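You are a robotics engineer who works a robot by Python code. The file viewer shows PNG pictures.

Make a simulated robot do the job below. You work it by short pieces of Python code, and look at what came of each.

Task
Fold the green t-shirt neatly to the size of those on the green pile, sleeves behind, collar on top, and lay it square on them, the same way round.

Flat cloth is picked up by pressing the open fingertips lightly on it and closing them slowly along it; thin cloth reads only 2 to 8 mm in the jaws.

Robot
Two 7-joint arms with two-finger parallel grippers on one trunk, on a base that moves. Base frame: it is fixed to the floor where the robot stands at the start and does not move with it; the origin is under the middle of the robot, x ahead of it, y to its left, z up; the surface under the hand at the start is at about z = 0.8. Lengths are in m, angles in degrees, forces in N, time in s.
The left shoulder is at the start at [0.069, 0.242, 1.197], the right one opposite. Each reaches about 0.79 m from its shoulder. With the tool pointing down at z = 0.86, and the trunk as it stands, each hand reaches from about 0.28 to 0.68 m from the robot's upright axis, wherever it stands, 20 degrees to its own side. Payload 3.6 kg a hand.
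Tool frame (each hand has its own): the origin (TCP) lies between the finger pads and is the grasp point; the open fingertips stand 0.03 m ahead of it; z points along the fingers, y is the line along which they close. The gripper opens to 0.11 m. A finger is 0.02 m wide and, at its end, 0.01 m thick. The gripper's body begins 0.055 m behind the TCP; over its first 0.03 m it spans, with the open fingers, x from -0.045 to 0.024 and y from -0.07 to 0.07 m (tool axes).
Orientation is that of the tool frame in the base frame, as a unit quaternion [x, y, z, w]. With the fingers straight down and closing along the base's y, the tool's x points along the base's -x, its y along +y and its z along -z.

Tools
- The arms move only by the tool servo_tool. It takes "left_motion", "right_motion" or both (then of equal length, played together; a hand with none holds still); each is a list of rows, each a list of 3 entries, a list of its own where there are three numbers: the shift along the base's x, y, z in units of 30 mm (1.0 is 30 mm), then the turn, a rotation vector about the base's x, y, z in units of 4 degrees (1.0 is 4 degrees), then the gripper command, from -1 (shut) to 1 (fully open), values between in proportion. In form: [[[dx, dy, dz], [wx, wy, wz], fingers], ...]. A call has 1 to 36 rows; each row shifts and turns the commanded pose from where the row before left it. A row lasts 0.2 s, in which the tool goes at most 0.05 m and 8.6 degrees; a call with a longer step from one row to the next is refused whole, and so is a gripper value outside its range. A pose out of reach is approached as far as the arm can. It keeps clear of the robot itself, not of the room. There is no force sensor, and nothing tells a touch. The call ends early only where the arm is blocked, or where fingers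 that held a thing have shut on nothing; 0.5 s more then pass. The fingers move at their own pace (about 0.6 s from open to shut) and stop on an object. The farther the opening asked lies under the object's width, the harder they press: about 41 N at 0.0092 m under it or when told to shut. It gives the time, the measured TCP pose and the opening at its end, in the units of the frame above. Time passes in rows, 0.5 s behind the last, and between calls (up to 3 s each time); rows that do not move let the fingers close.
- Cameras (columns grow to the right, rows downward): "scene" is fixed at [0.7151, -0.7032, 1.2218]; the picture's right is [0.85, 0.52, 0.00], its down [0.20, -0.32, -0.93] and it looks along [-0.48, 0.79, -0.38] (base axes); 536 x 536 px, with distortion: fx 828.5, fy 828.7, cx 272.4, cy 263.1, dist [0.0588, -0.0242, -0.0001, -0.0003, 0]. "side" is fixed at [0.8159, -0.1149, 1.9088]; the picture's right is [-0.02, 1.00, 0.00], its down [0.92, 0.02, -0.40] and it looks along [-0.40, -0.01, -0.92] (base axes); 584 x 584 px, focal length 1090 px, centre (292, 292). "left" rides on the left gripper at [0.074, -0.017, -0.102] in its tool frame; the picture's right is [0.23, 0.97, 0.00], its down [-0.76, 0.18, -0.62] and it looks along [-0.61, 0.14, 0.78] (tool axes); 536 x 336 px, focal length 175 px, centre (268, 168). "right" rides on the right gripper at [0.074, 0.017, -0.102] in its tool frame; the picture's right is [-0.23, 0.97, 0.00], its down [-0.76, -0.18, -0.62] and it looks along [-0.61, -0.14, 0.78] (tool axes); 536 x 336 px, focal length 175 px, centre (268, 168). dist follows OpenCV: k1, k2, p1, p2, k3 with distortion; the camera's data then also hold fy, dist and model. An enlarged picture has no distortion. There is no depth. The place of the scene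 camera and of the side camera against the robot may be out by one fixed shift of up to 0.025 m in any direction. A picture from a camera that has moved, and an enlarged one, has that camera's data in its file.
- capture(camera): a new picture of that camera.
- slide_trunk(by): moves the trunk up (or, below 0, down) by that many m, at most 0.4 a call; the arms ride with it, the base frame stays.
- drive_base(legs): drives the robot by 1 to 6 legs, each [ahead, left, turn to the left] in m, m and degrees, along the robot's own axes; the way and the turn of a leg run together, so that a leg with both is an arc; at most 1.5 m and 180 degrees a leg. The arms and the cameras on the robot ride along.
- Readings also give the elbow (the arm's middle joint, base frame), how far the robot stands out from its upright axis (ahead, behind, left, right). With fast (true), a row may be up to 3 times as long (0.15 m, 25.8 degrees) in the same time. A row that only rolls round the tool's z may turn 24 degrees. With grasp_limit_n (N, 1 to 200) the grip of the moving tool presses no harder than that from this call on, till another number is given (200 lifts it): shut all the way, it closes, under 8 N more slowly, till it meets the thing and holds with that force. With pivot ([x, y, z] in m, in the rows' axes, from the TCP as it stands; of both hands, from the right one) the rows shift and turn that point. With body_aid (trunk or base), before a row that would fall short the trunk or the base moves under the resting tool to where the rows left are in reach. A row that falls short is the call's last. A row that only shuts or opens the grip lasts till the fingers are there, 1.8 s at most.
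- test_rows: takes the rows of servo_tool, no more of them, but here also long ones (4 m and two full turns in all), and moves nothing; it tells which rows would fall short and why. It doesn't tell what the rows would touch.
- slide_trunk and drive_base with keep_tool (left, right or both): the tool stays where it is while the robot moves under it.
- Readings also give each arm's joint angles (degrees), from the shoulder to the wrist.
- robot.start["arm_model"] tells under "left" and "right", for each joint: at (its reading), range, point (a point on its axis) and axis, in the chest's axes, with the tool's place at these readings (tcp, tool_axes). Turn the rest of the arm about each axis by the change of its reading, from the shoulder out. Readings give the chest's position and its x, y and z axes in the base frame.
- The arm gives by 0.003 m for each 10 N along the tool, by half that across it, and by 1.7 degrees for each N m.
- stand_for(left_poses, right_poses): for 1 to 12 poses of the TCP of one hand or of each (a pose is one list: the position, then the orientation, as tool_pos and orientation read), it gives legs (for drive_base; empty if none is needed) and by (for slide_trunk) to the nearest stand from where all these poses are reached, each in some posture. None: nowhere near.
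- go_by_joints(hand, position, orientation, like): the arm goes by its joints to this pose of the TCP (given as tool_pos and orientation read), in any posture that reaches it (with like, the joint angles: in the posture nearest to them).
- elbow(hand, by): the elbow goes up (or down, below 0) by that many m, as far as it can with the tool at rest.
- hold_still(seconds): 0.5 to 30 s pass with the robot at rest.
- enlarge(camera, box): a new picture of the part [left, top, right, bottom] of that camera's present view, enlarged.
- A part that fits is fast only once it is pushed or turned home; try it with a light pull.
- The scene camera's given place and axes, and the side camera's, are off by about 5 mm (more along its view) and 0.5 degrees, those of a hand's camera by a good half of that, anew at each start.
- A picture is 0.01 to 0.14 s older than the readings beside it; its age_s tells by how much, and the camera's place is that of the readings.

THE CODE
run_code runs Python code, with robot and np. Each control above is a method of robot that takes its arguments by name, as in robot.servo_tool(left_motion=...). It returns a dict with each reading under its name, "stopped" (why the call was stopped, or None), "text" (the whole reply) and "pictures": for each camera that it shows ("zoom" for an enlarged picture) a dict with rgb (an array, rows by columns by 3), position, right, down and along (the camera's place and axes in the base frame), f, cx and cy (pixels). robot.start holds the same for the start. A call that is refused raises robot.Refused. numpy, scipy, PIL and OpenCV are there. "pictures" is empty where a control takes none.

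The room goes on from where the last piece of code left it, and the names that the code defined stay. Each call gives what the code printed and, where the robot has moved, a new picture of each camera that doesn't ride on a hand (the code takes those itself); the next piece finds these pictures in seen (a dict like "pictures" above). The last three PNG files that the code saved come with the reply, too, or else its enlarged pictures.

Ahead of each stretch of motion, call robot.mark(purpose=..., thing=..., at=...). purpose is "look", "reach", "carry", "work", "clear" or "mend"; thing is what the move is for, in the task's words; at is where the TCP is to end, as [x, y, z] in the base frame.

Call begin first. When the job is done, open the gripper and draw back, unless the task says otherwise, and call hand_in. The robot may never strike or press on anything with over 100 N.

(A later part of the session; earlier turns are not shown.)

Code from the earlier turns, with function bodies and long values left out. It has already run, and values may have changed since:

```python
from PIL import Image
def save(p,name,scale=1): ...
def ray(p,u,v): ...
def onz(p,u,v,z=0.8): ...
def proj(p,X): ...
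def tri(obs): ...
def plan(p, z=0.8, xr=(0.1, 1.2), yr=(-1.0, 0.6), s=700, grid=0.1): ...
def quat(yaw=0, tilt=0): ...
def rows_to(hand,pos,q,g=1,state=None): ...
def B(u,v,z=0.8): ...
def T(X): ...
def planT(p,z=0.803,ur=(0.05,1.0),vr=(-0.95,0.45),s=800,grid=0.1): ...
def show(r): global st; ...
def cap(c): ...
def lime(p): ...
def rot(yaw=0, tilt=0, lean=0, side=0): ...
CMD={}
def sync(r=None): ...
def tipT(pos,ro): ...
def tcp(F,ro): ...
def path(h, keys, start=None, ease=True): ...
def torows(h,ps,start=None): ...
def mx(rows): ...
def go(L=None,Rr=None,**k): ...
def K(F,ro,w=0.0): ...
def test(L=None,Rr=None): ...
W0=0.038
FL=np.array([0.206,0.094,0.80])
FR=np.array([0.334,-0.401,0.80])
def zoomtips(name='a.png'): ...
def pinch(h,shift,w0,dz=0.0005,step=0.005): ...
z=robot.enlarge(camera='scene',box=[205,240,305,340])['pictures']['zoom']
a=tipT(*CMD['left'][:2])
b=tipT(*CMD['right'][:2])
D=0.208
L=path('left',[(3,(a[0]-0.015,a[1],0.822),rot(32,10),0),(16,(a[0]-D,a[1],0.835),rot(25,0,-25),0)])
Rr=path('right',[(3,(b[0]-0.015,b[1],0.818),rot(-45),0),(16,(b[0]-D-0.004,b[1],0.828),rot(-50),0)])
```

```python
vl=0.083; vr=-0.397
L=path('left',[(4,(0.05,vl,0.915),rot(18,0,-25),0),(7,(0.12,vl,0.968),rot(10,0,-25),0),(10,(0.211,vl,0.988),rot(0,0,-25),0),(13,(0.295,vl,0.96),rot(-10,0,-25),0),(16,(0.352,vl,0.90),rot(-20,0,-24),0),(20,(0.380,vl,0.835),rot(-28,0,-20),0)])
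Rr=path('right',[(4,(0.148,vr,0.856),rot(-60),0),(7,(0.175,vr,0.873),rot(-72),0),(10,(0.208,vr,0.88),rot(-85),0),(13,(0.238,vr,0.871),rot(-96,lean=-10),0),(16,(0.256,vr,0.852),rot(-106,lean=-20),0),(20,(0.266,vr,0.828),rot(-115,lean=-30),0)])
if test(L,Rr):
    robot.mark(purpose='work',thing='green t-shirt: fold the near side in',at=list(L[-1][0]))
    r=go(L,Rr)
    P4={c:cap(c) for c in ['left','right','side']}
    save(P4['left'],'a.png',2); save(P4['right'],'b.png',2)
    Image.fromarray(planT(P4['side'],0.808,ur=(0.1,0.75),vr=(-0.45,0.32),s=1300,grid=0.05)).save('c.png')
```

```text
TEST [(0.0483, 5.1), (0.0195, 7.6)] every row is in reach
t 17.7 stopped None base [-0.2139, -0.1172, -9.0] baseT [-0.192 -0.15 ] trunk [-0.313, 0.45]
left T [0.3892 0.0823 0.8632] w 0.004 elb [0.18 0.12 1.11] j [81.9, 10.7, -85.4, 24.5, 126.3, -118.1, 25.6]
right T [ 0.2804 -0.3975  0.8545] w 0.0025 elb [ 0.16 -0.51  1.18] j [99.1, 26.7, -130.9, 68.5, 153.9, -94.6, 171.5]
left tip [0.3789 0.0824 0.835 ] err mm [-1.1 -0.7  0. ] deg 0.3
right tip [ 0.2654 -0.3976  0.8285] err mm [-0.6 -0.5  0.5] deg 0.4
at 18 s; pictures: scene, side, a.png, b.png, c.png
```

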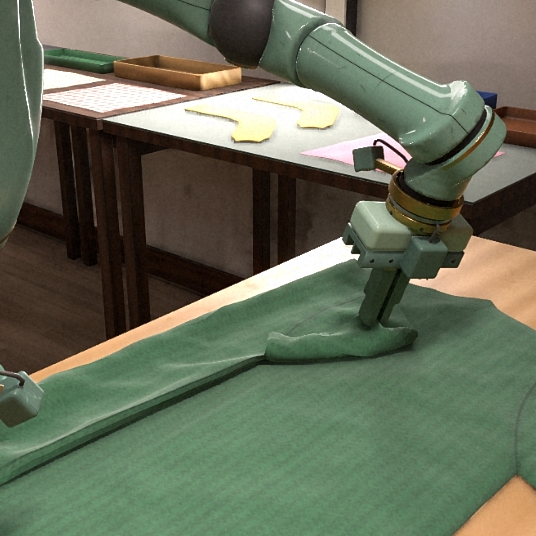

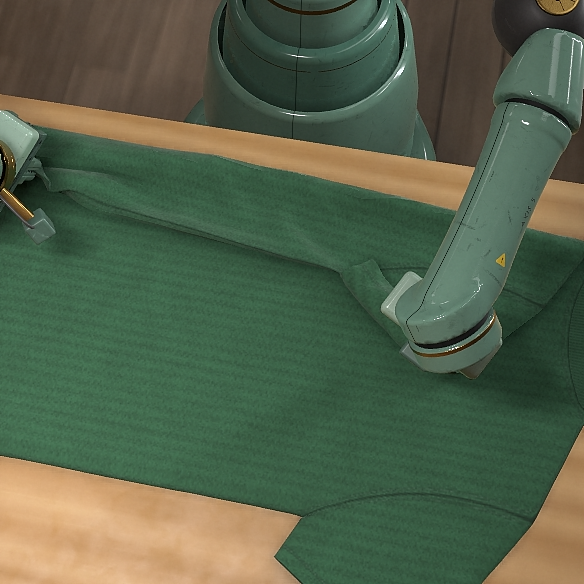

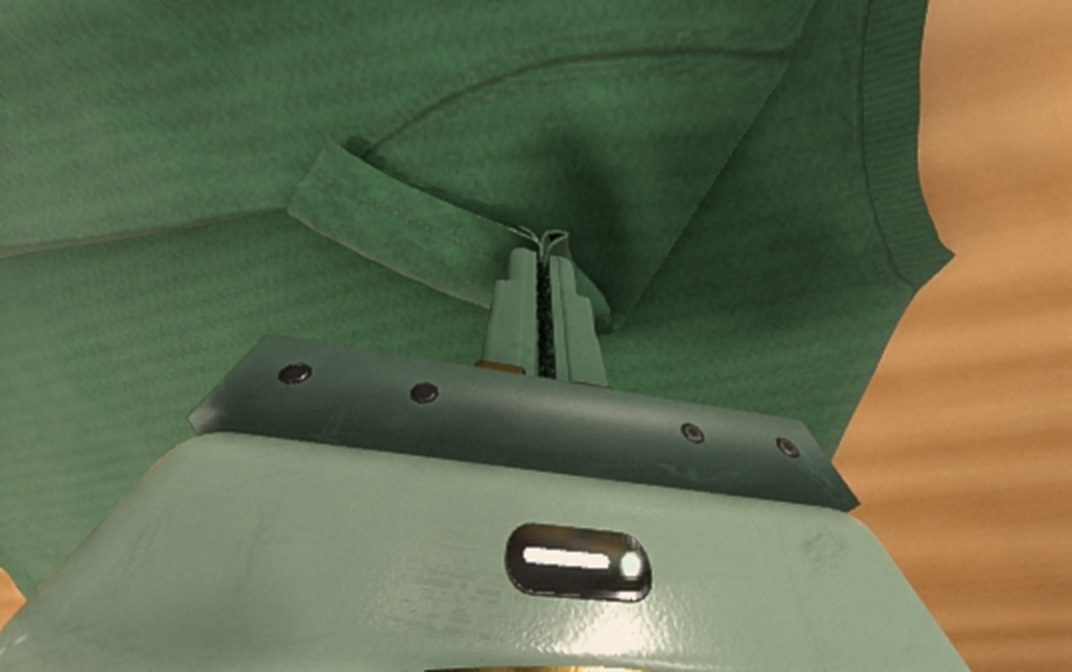

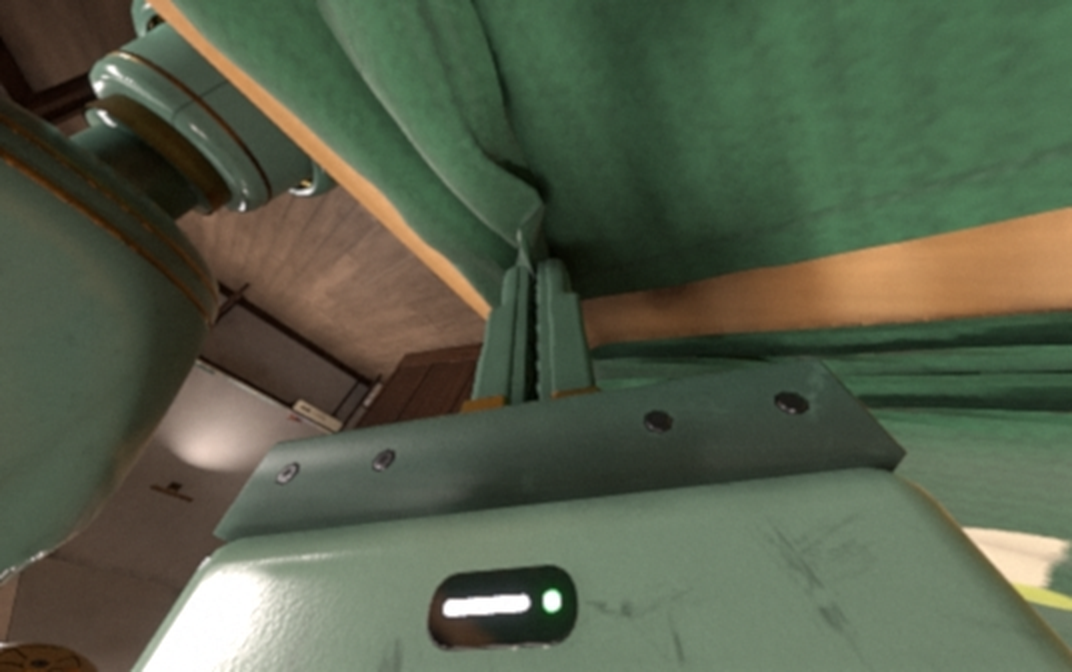

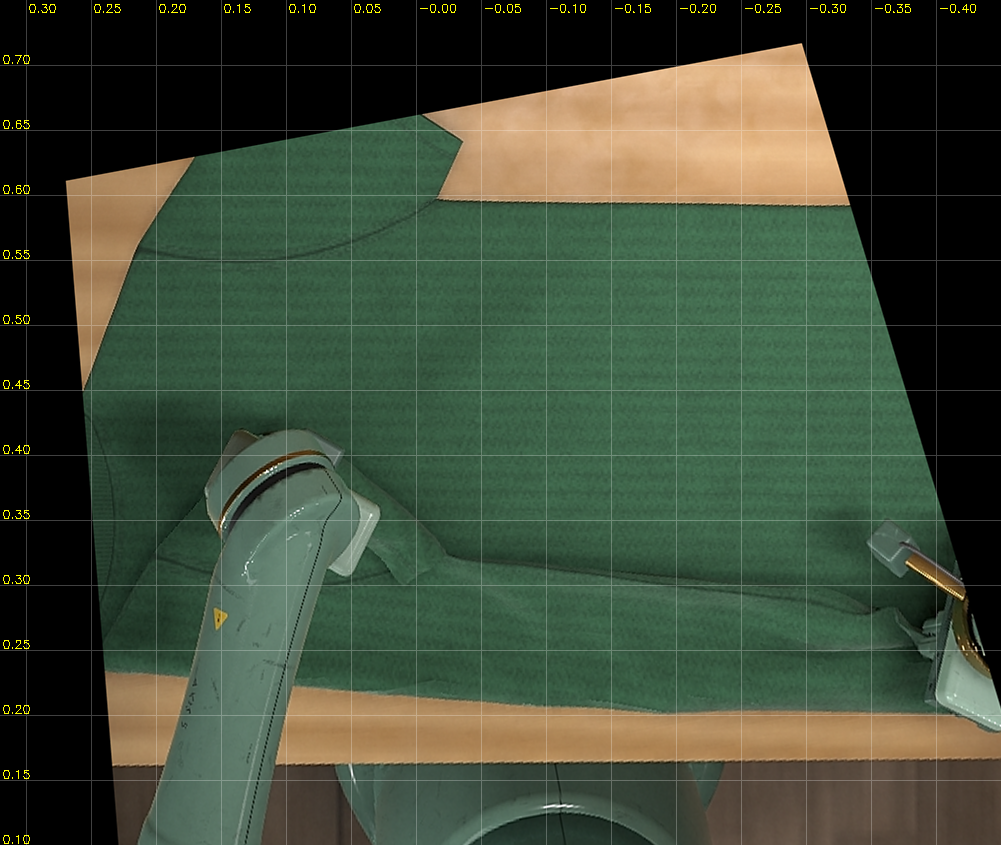

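```python
z=robot.enlarge(camera='scene',box=[240,240,440,400])['pictures']['zoom']; save(z,'a.png',1.6)
z=robot.enlarge(camera='side',box=[0,100,200,260])['pictures']['zoom']; save(z,'b.png',1.6)
z=robot.enlarge(camera='scene',box=[0,300,270,500])['pictures']['zoom']; save(z,'c.png',1.6)
```

```text
at 18 s; pictures: a.png, b.png, c.png
```

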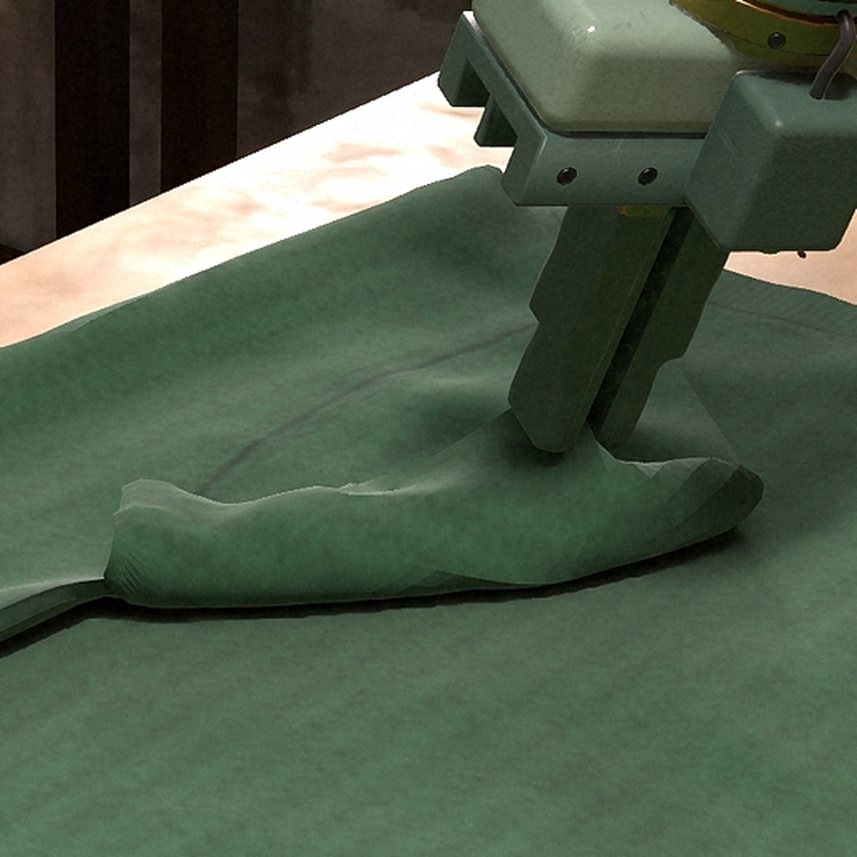

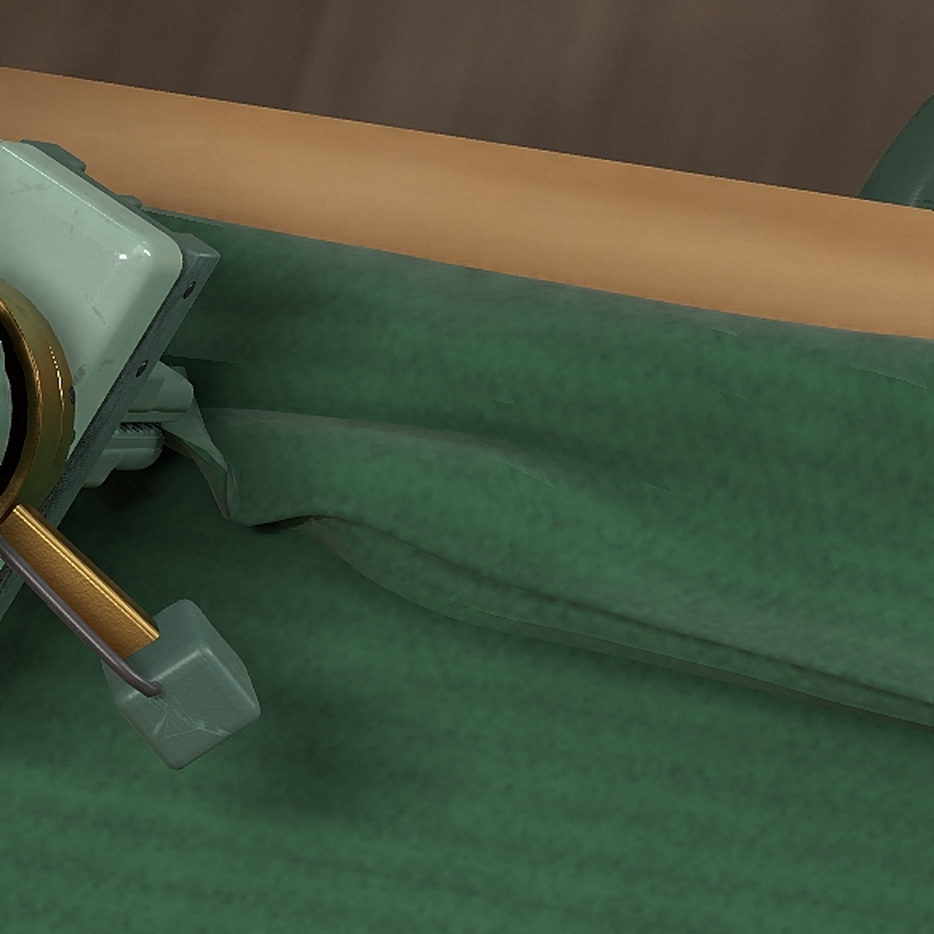

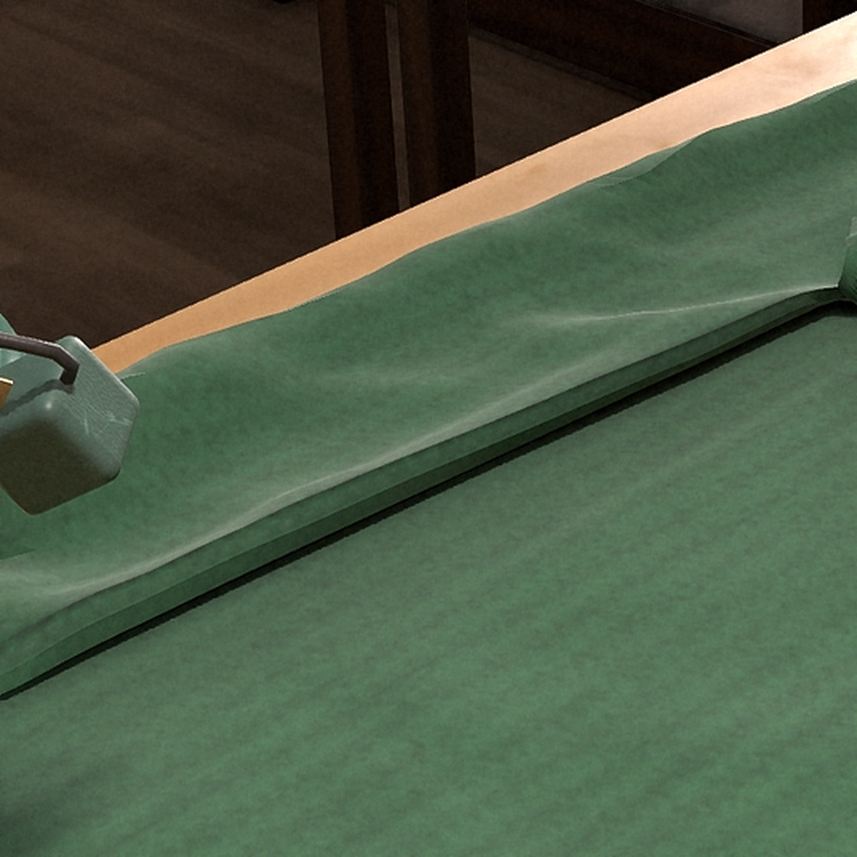

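```python
L=path('left',[(3,(0.358,vl+0.002,0.848),rot(-28,0,-27),0),(6,(0.345,vl+0.003,0.84),rot(-28,0,-33),0)])
Rr=path('right',[(6,(0.281,vr-0.003,0.826),rot(-115,lean=-34),0)])
if test(L,Rr):
    robot.mark(purpose='work',thing='green t-shirt: straighten the near fold',at=list(L[-1][0]))
    r=go(L,Rr)
    P4={c:cap(c) for c in ['left','right','side']}
    save(P4['left'],'a.png',2)
    z=robot.enlarge(camera='scene',box=[240,240,440,400])['pictures']['zoom']; save(z,'b.png',1.6)
    Image.fromarray(planT(P4['side'],0.81,ur=(0.1,0.75),vr=(-0.45,0.32),s=1300,grid=0.05)).save('c.png')
```

```text
TEST [(0.0086, 3.4), (0.0042, 1.0)] left hand would fall short: row 5 (row 5: the arm is stretched; short by 0.005 m and 2.0 degrees; the last pose is in reach with the trunk moved by -0.1 m; with body_aid the robot looks for a place from which the rows are in reach)
at 18 s; pictures: scene, side
```

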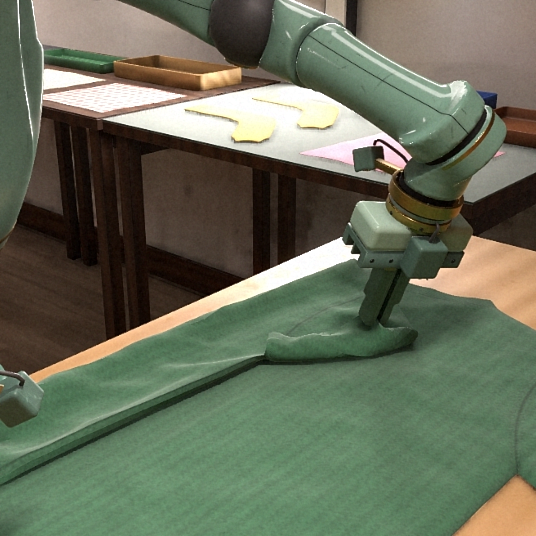

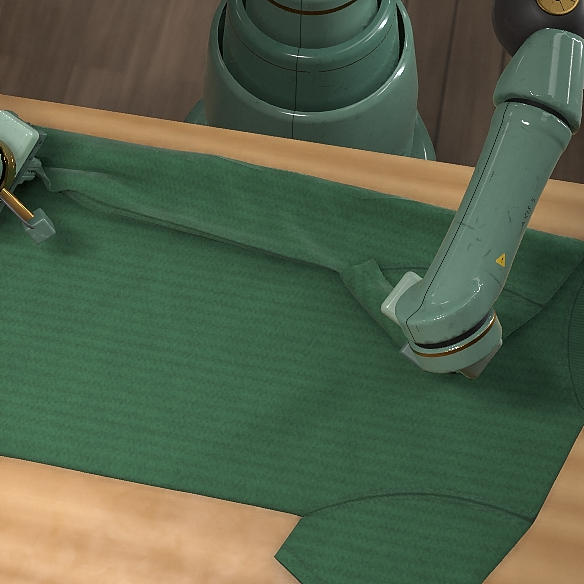

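```python
L=path('left',[(3,(0.358,vl+0.002,0.848),rot(-28,0,-25),0),(6,(0.345,vl+0.003,0.84),rot(-28,0,-29),0)])
Rr=path('right',[(6,(0.281,vr-0.003,0.826),rot(-113,lean=-32),0)])
if test(L,Rr):
    robot.mark(purpose='work',thing='green t-shirt: straighten the near fold',at=list(L[-1][0]))
    r=go(L,Rr)
    P4={c:cap(c) for c in ['left','right','side']}
    save(P4['left'],'a.png',2)
    z=robot.enlarge(camera='scene',box=[240,240,440,400])['pictures']['zoom']; save(z,'b.png',1.6)
    Image.fromarray(planT(P4['side'],0.81,ur=(0.1,0.75),vr=(-0.45,0.32),s=1300,grid=0.05)).save('c.png')
```

```text
TEST [(0.0089, 2.4), (0.004, 0.7)] every row is in reach
t 19.4 stopped None base [-0.2139, -0.1172, -9.0] baseT [-0.192 -0.15 ] trunk [-0.313, 0.45]
left T [0.3579 0.0859 0.8669] w 0.004 elb [0.17 0.13 1.11] j [80.9, 12.6, -85.1, 27.8, 136.1, -130.5, 34.7]
right T [ 0.2958 -0.4003  0.8522] w 0.0025 elb [ 0.17 -0.5   1.16] j [93.5, 25.6, -122.8, 59.6, 153.9, -104.4, 171.7]
left tip [0.3434 0.0858 0.8406] err mm [-1.7 -0.1  0.7] deg 0.3
right tip [ 0.2801 -0.4003  0.8266] err mm [-1.1 -0.3  0.8] deg 0.4
at 20 s; pictures: scene, side, a.png, b.png, c.png
```

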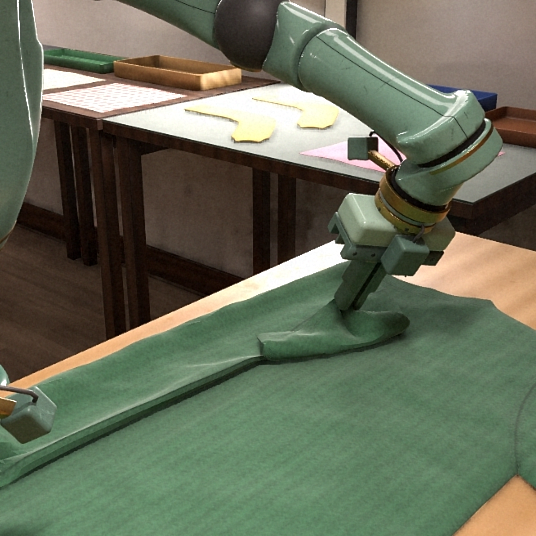

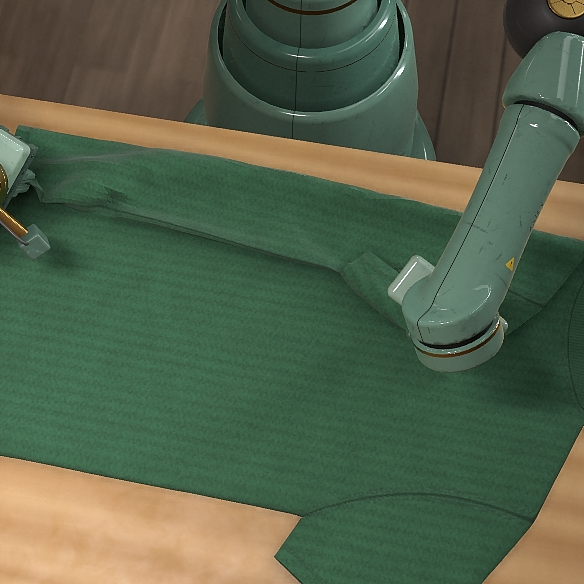

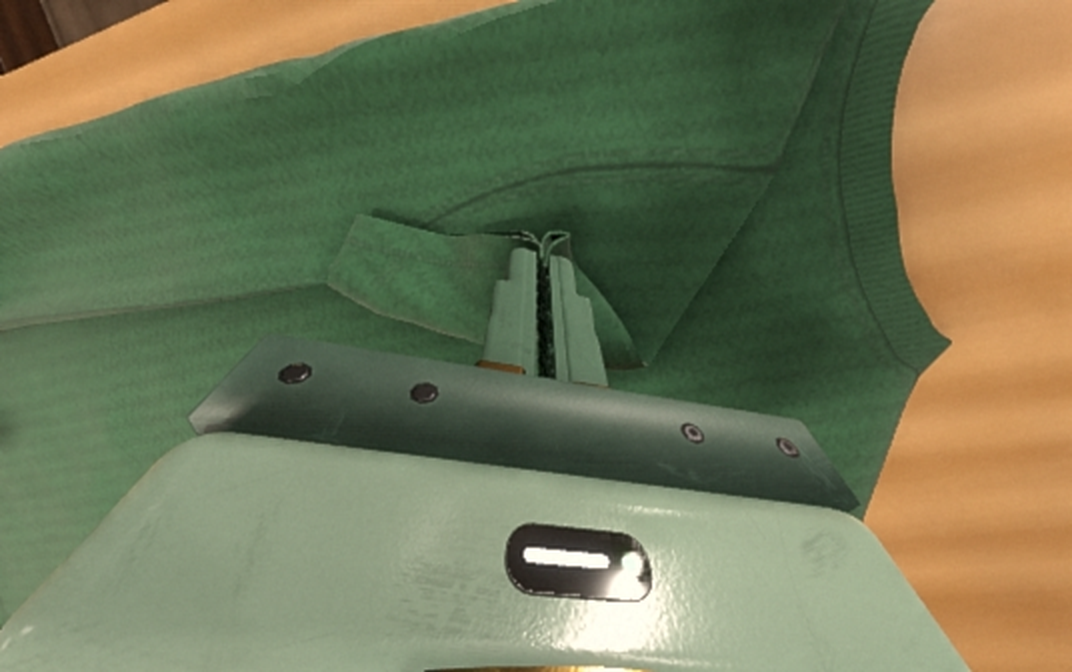

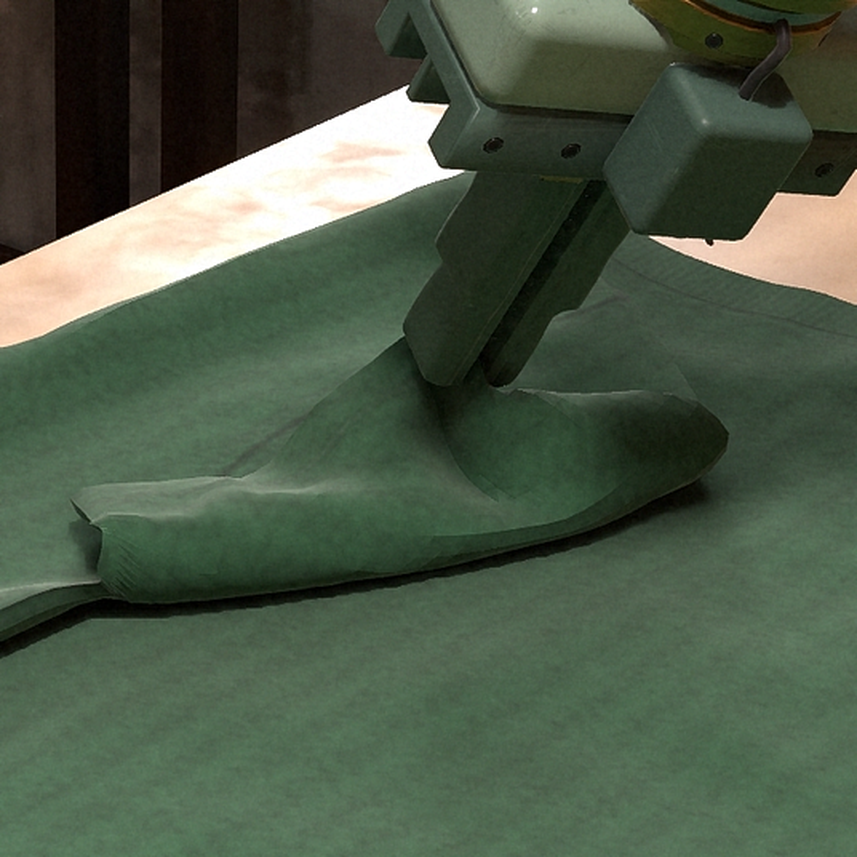

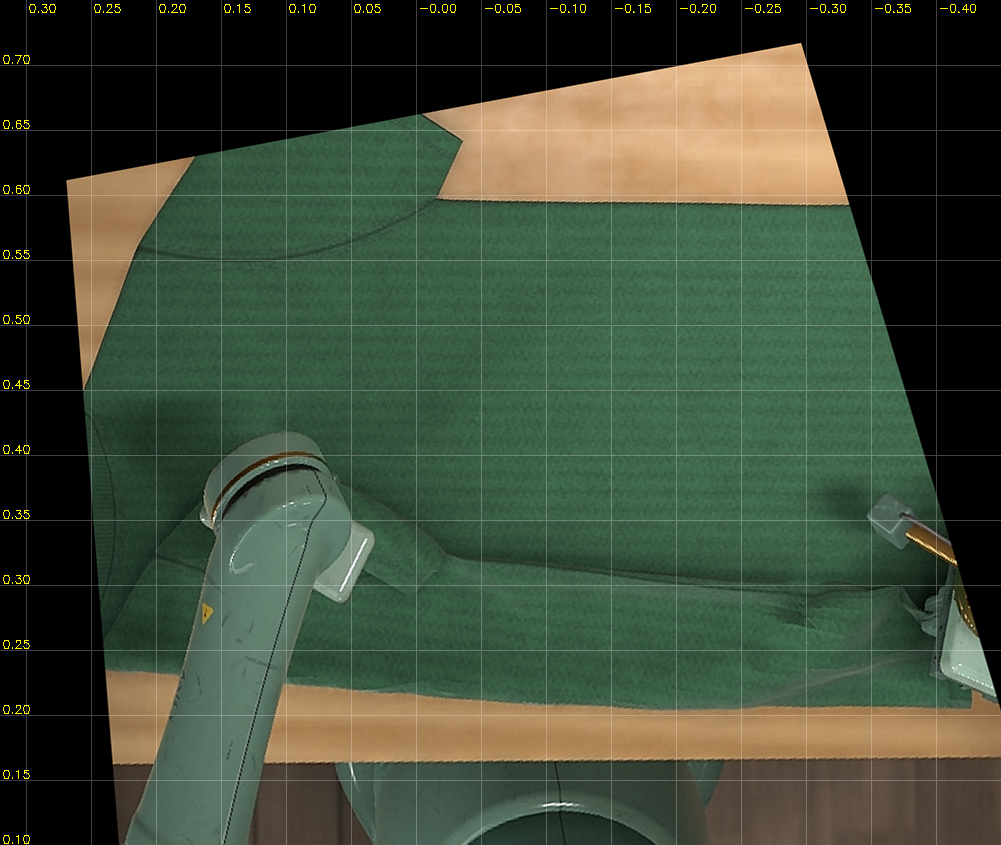

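```python
Rr=path('right',[(2,(0.283,vr-0.003,0.827),rot(-113,lean=-32),0.035),(5,(0.32,vr-0.008,0.86),rot(-100,lean=-22),0.038),(9,(0.37,vr-0.01,0.92),rot(-80,lean=-5),0.038)],ease=False)
if test(None,Rr):
    robot.mark(purpose='clear',thing='green t-shirt: near hem corner',at=list(Rr[-1][0]))
    r=go(None,Rr)
    P4={c:cap(c) for c in ['right','side']}
    save(P4['right'],'a.png',2)
    z=robot.enlarge(camera='side',box=[0,100,200,260])['pictures']['zoom']; save(z,'b.png',1.6)
    Image.fromarray(planT(P4['side'],0.81,ur=(0.1,0.75),vr=(-0.45,0.32),s=1300,grid=0.05)).save('c.png')
```

```text
TEST [(0.0199, 6.5)] every row is in reach
t 22.2 stopped None base [-0.2139, -0.1172, -9.0] baseT [-0.192 -0.15 ] trunk [-0.313, 0.45]
left T [0.3577 0.0854 0.8673] w 0.004 elb [0.17 0.13 1.11] j [80.9, 12.6, -85.1, 27.8, 136.1, -130.4, 34.7]
right T [ 0.3722 -0.4076  0.9506] w 0.0374 elb [ 0.15 -0.55  1.21] j [103.3, 35.5, -110.7, 74.0, 130.1, -93.7, 143.9]
left tip [0.3433 0.0854 0.841 ] err mm [-1.8 -0.6  1.1] deg 0.2
right tip [ 0.3698 -0.4077  0.9207] err mm [-0.5 -0.6  0.7] deg 0.4
at 22 s; pictures: scene, side, a.png, b.png, c.png
```

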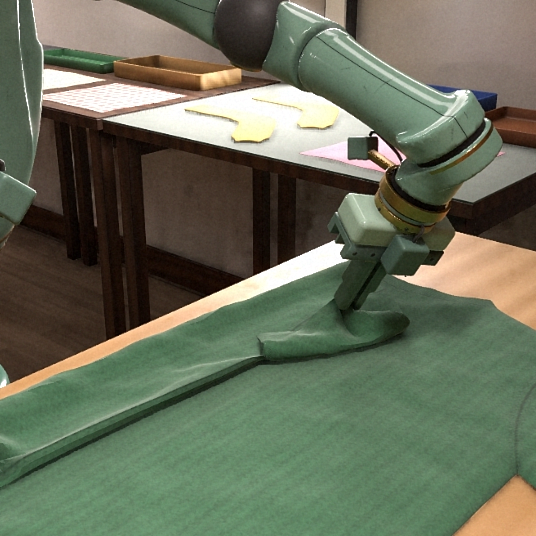

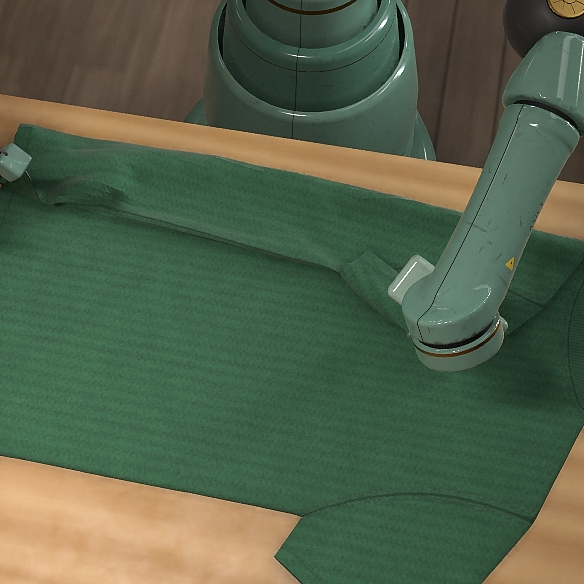

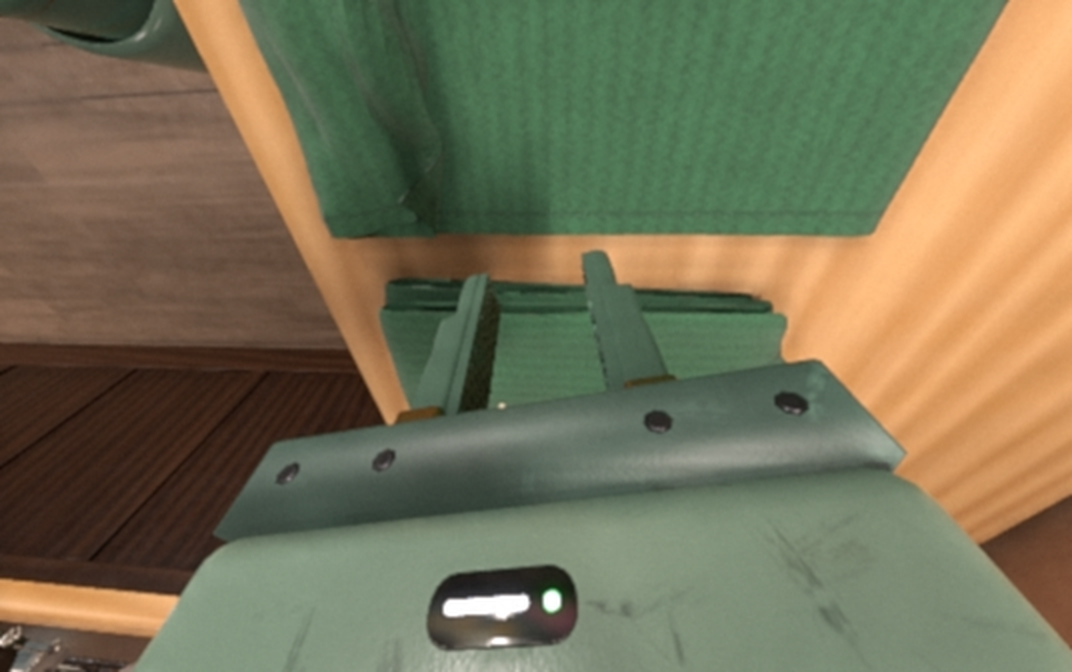

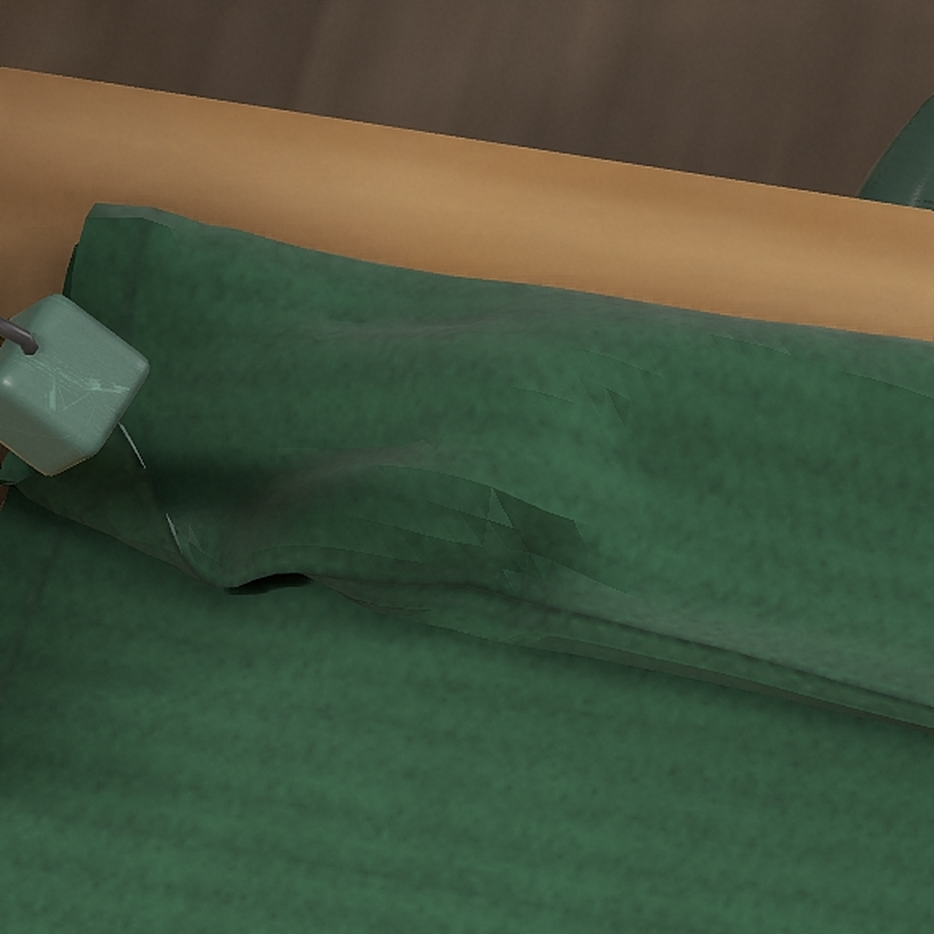

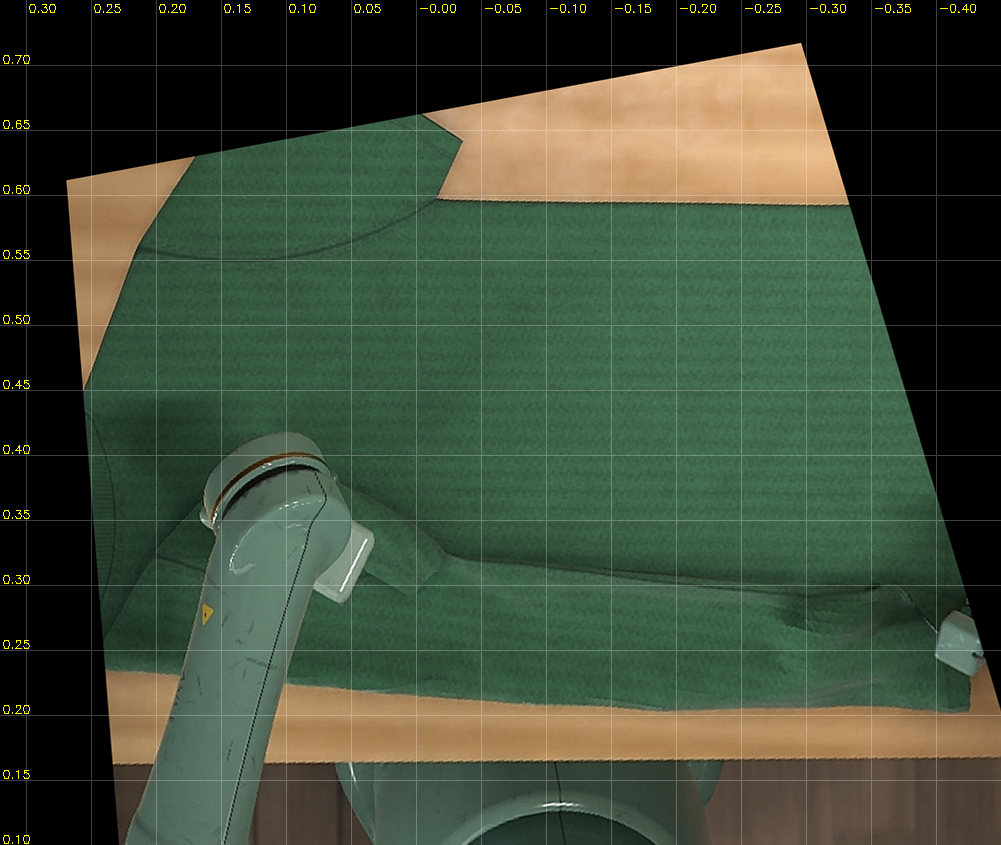

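```python
z=robot.enlarge(camera='right',box=[120,10,260,130])['pictures']['zoom']; save(z,'a.png',2)
z=robot.enlarge(camera='scene',box=[0,370,130,500])['pictures']['zoom']; save(z,'b.png',1.3)
for ln in [-30,-40,-50]:
  for yw in [-28,0,30]:
    L=[K((0.30,vl,0.91),rot((yw-28)/2,0,(ln-29)/2)),K((0.22,vl,0.97),rot(yw,0,ln)),K((0.18,vl,0.96),rot(yw,0,ln)),K((0.28,vl,0.945),rot(yw,0,ln))]
    print(ln,yw,end=' ');test(L)
```

```text
-30 -28 TEST [(0.1011, 0.5)] every row is in reach
-30 0 TEST [(0.1011, 14.0)] every row is in reach
-30 30 TEST [(0.1011, 29.0)] every row is in reach
-40 -28 TEST [(0.1011, 5.5)] left hand would fall short: row 2, 3, 4 (row 2: joint 5 at its end (1 is at the shoulder); short by 0.062 m and 4.0 degrees; another posture of the arm reaches the last pose; with body_aid the robot looks for a place from which the rows are in reach)
-40 0 TEST [(0.1011, 15.0)] left hand would fall short: row 2, 3, 4 (row 2: joint 5 at its end (1 is at the shoulder); short by 0.062 m and 10.0 degrees; another posture of the arm reaches the last pose; with body_aid the robot looks for a place from which the rows are in reach)
-40 30 TEST [(0.1011, 29.5)] left hand would fall short: row 2, 3, 4 (row 2: joint 5 at its end (1 is at the shoulder); short by 0.062 m and 19.0 degrees; another posture of the arm reaches the last pose; with body_aid the robot looks for a place from which the rows are in reach)
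-50 -28 TEST [(0.1011, 10.5)] left hand would fall short: row 1, 2, 3, 4 (row 1: joint 5 at its end (1 is at the shoulder); short by 0.008 m and 1.0 degrees; another posture of the arm reaches the last pose; with body_aid the robot looks for a place from which the rows are in reach)
-50 0 TEST [(0.1011, 17.5)] left hand would fall short: row 1, 2, 3, 4 (row 1: joint 5 at its end (1 is at the shoulder); short by 0.007 m and 2.0 degrees; another posture of the arm reaches the last pose; with body_aid the robot looks for a place from which the rows are in reach)
-50 30 TEST [(0.1011, 30.8)] left hand would fall short: row 1, 2, 3, 4 (row 1: joint 5 at its end (1 is at the shoulder); short by 0.008 m and 3.0 degrees; another posture of the arm reaches the last pose; with body_aid the robot looks for a place from which the rows are in reach)
at 22 s; pictures: scene, side, a.png, b.png
```

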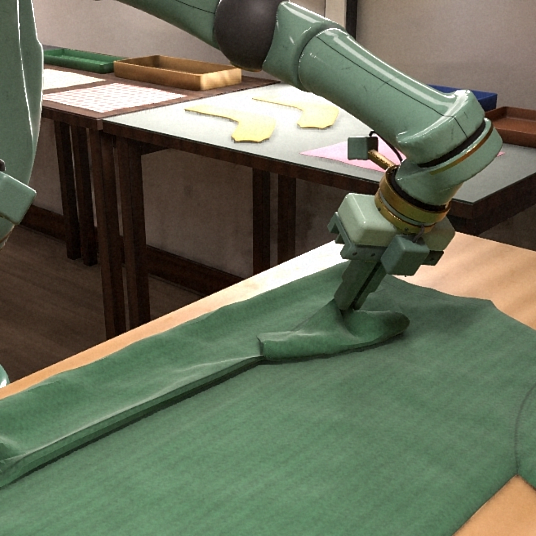

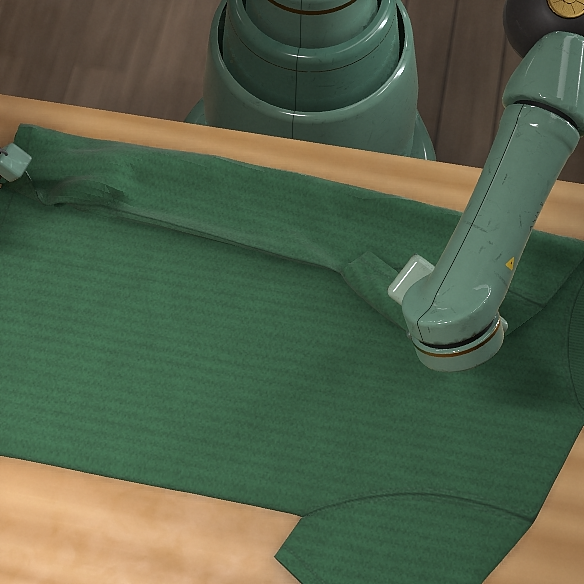

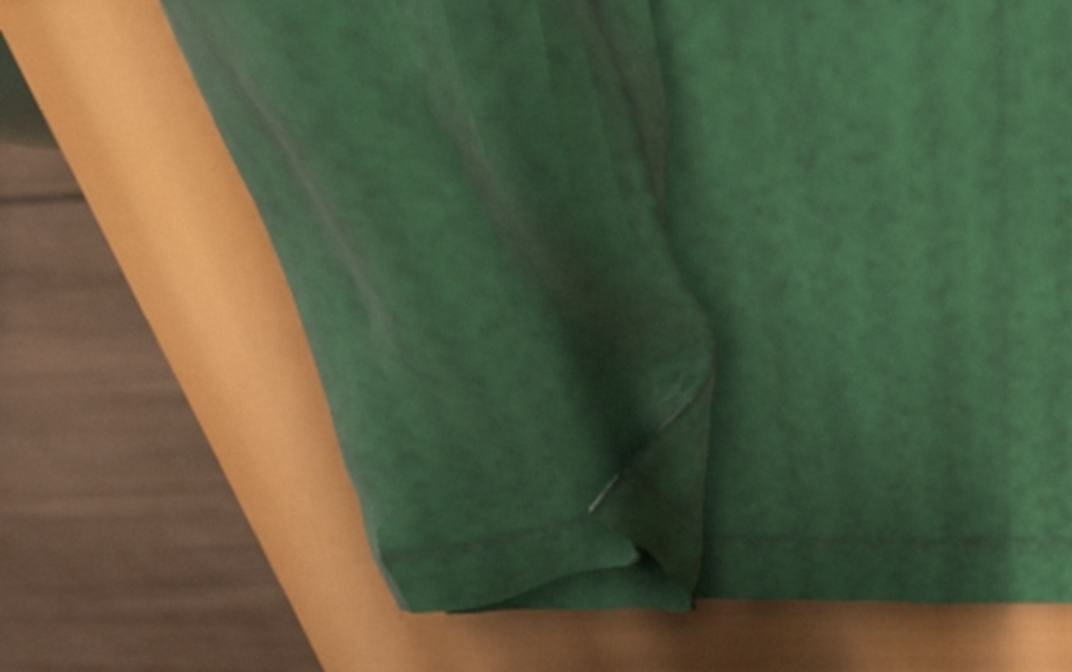

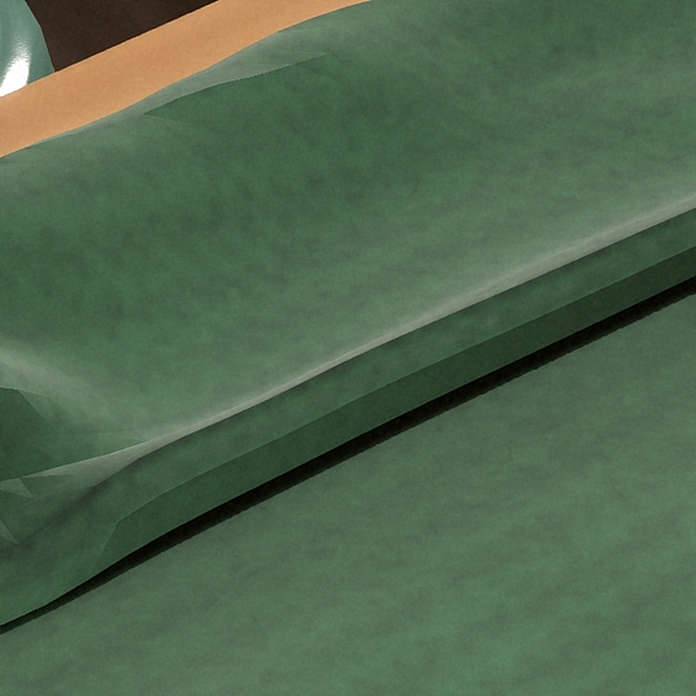

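```python
L=path('left',[(4,(0.29,0.09,0.915),rot(-18,0,-29),0),(8,(0.225,0.095,0.975),rot(-5,0,-29),0),(12,(0.175,0.098,0.965),rot(0,0,-29),0)])
if test(L):
    robot.mark(purpose='mend',thing='green t-shirt: near sleeve fold',at=list(L[-1][0]))
    r=go(L)
    P4={c:cap(c) for c in ['left','side']}
    save(P4['left'],'a.png',2)
    z=robot.enlarge(camera='scene',box=[140,100,440,400])['pictures']['zoom']; save(z,'b.png',1.6)
    Image.fromarray(planT(P4['side'],0.805,ur=(0.1,0.75),vr=(-0.45,0.32),s=1300,grid=0.05)).save('c.png')
```

```text
TEST [(0.0394, 5.0)] every row is in reach
t 25.0 stopped None base [-0.2139, -0.1172, -9.0] baseT [-0.192 -0.15 ] trunk [-0.313, 0.45]
left T [0.1879 0.098  0.9918] w 0.004 elb [0.09 0.32 1.2 ] j [99.7, 51.1, -99.0, 106.7, 155.1, -122.7, 98.2]
right T [ 0.3717 -0.4079  0.9507] w 0.0374 elb [ 0.15 -0.55  1.21] j [103.7, 35.7, -110.7, 74.5, 130.3, -93.9, 144.3]
left tip [0.1734 0.098  0.9655] err mm [-1.6  0.   0.6] deg 0.1
right tip [ 0.3693 -0.4079  0.9208] err mm [-0.9 -0.9  0.8] deg 0.3
at 26 s; pictures: scene, side, a.png, b.png, c.png
```

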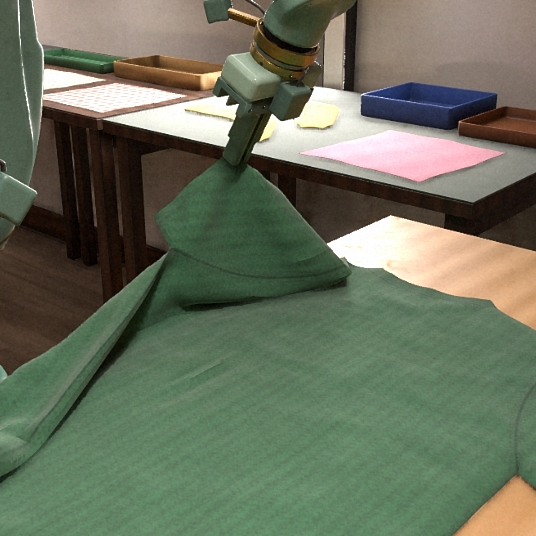

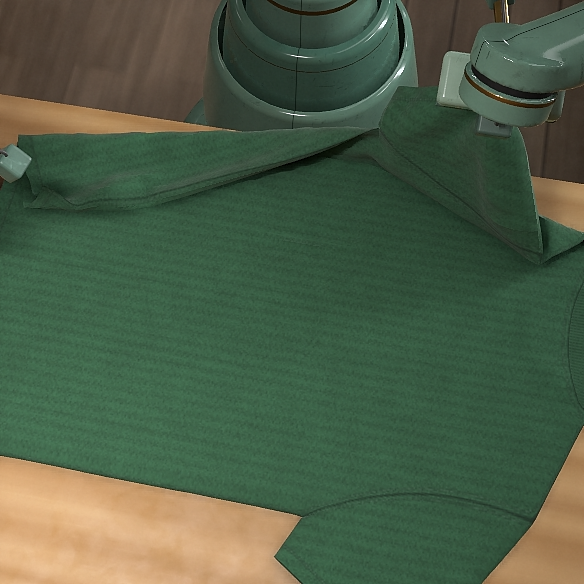

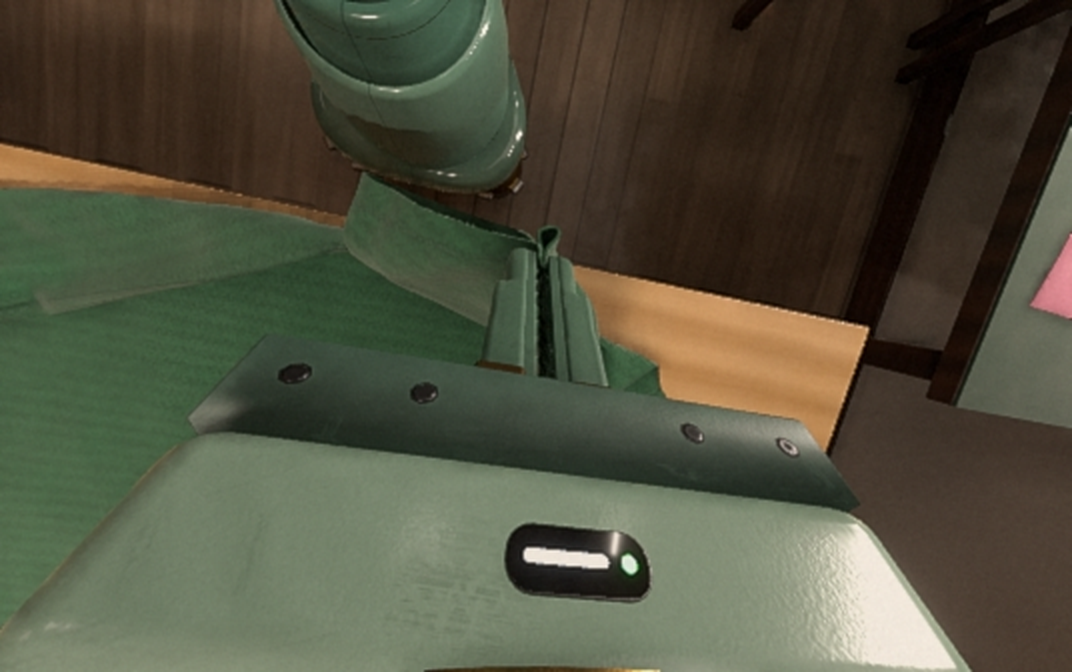

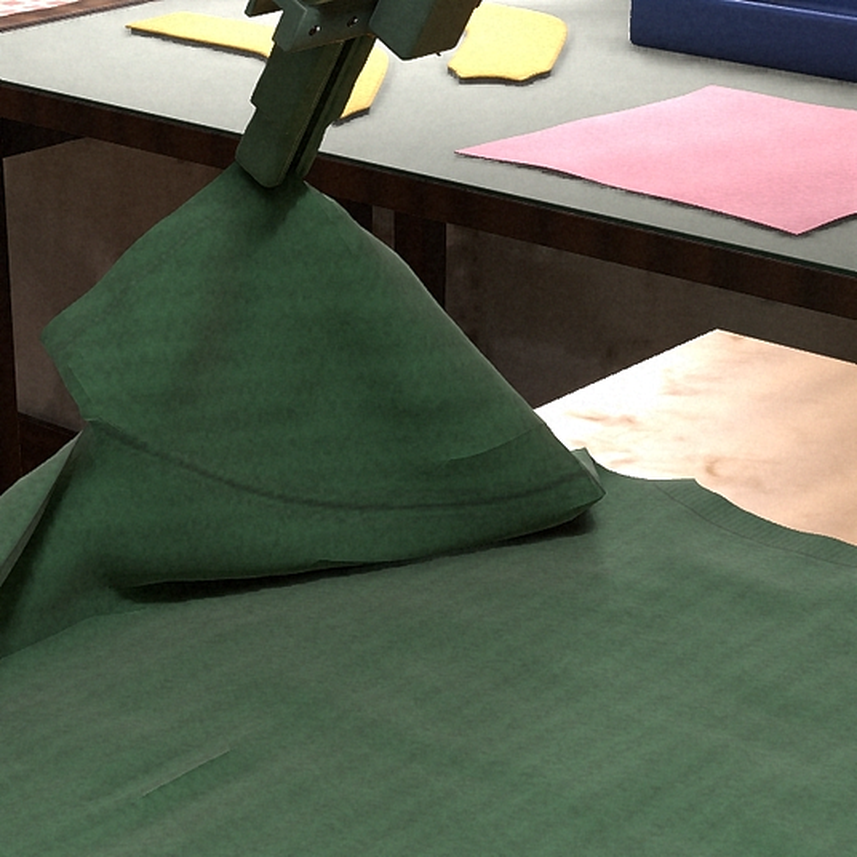

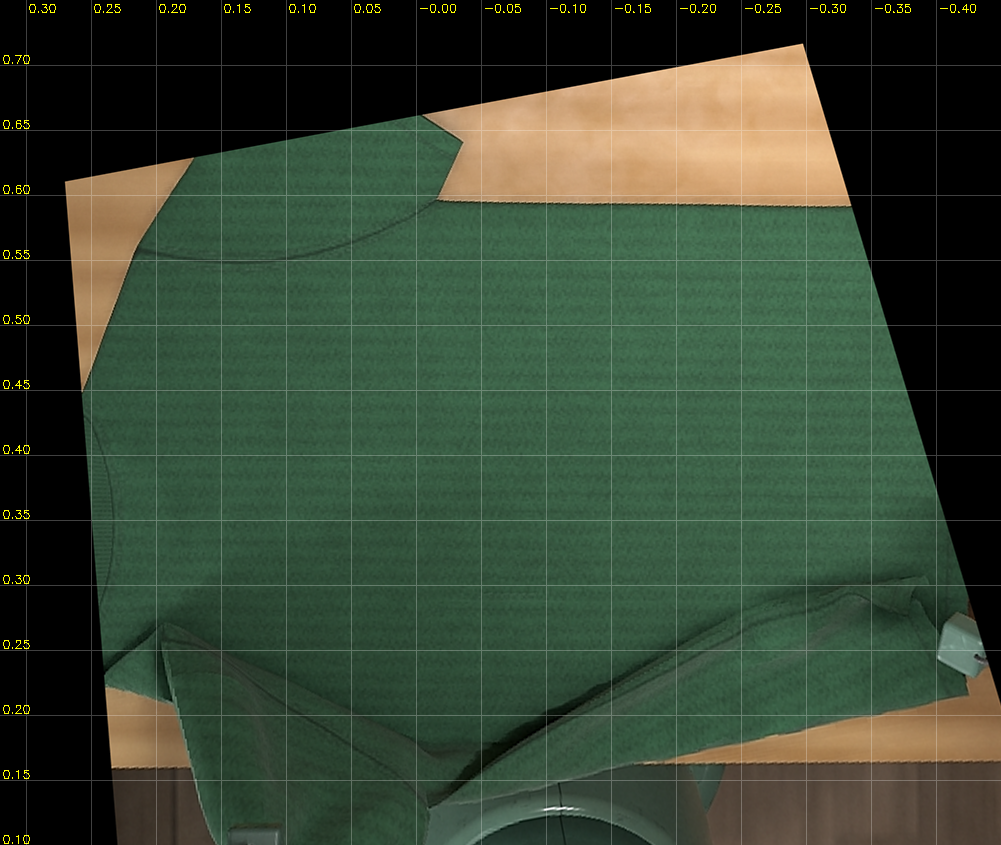

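```python
L=path('left',[(4,(0.212,0.097,0.977),rot(20,0,-29),0),(10,(0.285,0.096,0.912),rot(45,0,-30),0),(15,(0.345,0.095,0.852),rot(45,0,-29),0)])
if test(L):
    robot.mark(purpose='work',thing='green t-shirt: lay the near sleeve',at=list(L[-1][0]))
    r=go(L)
    P4={c:cap(c) for c in ['left','side']}
    save(P4['left'],'a.png',2)
    z=robot.enlarge(camera='scene',box=[220,220,440,400])['pictures']['zoom']; save(z,'b.png',1.6)
    Image.fromarray(planT(P4['side'],0.81,ur=(0.1,0.75),vr=(-0.45,0.32),s=1300,grid=0.05)).save('c.png')
```

```text
TEST [(0.0293, 6.4)] every row is in reach
t 29.0 stopped None base [-0.2139, -0.1172, -9.0] baseT [-0.192 -0.15 ] trunk [-0.313, 0.45]
left T [0.3576 0.0945 0.8783] w 0.004 elb [0.18 0.14 1.13] j [85.8, 14.5, -100.9, 30.5, 148.4, -125.9, 105.0]
right T [ 0.3718 -0.4078  0.9506] w 0.0374 elb [ 0.15 -0.55  1.21] j [103.4, 35.6, -110.7, 74.2, 130.2, -93.7, 144.1]
left tip [0.343  0.0945 0.8521] err mm [-2.  -0.5  0.1] deg 0.2
right tip [ 0.3693 -0.4078  0.9207] err mm [-0.8 -0.8  0.7] deg 0.3
at 30 s; pictures: scene, side, a.png, b.png, c.png
```

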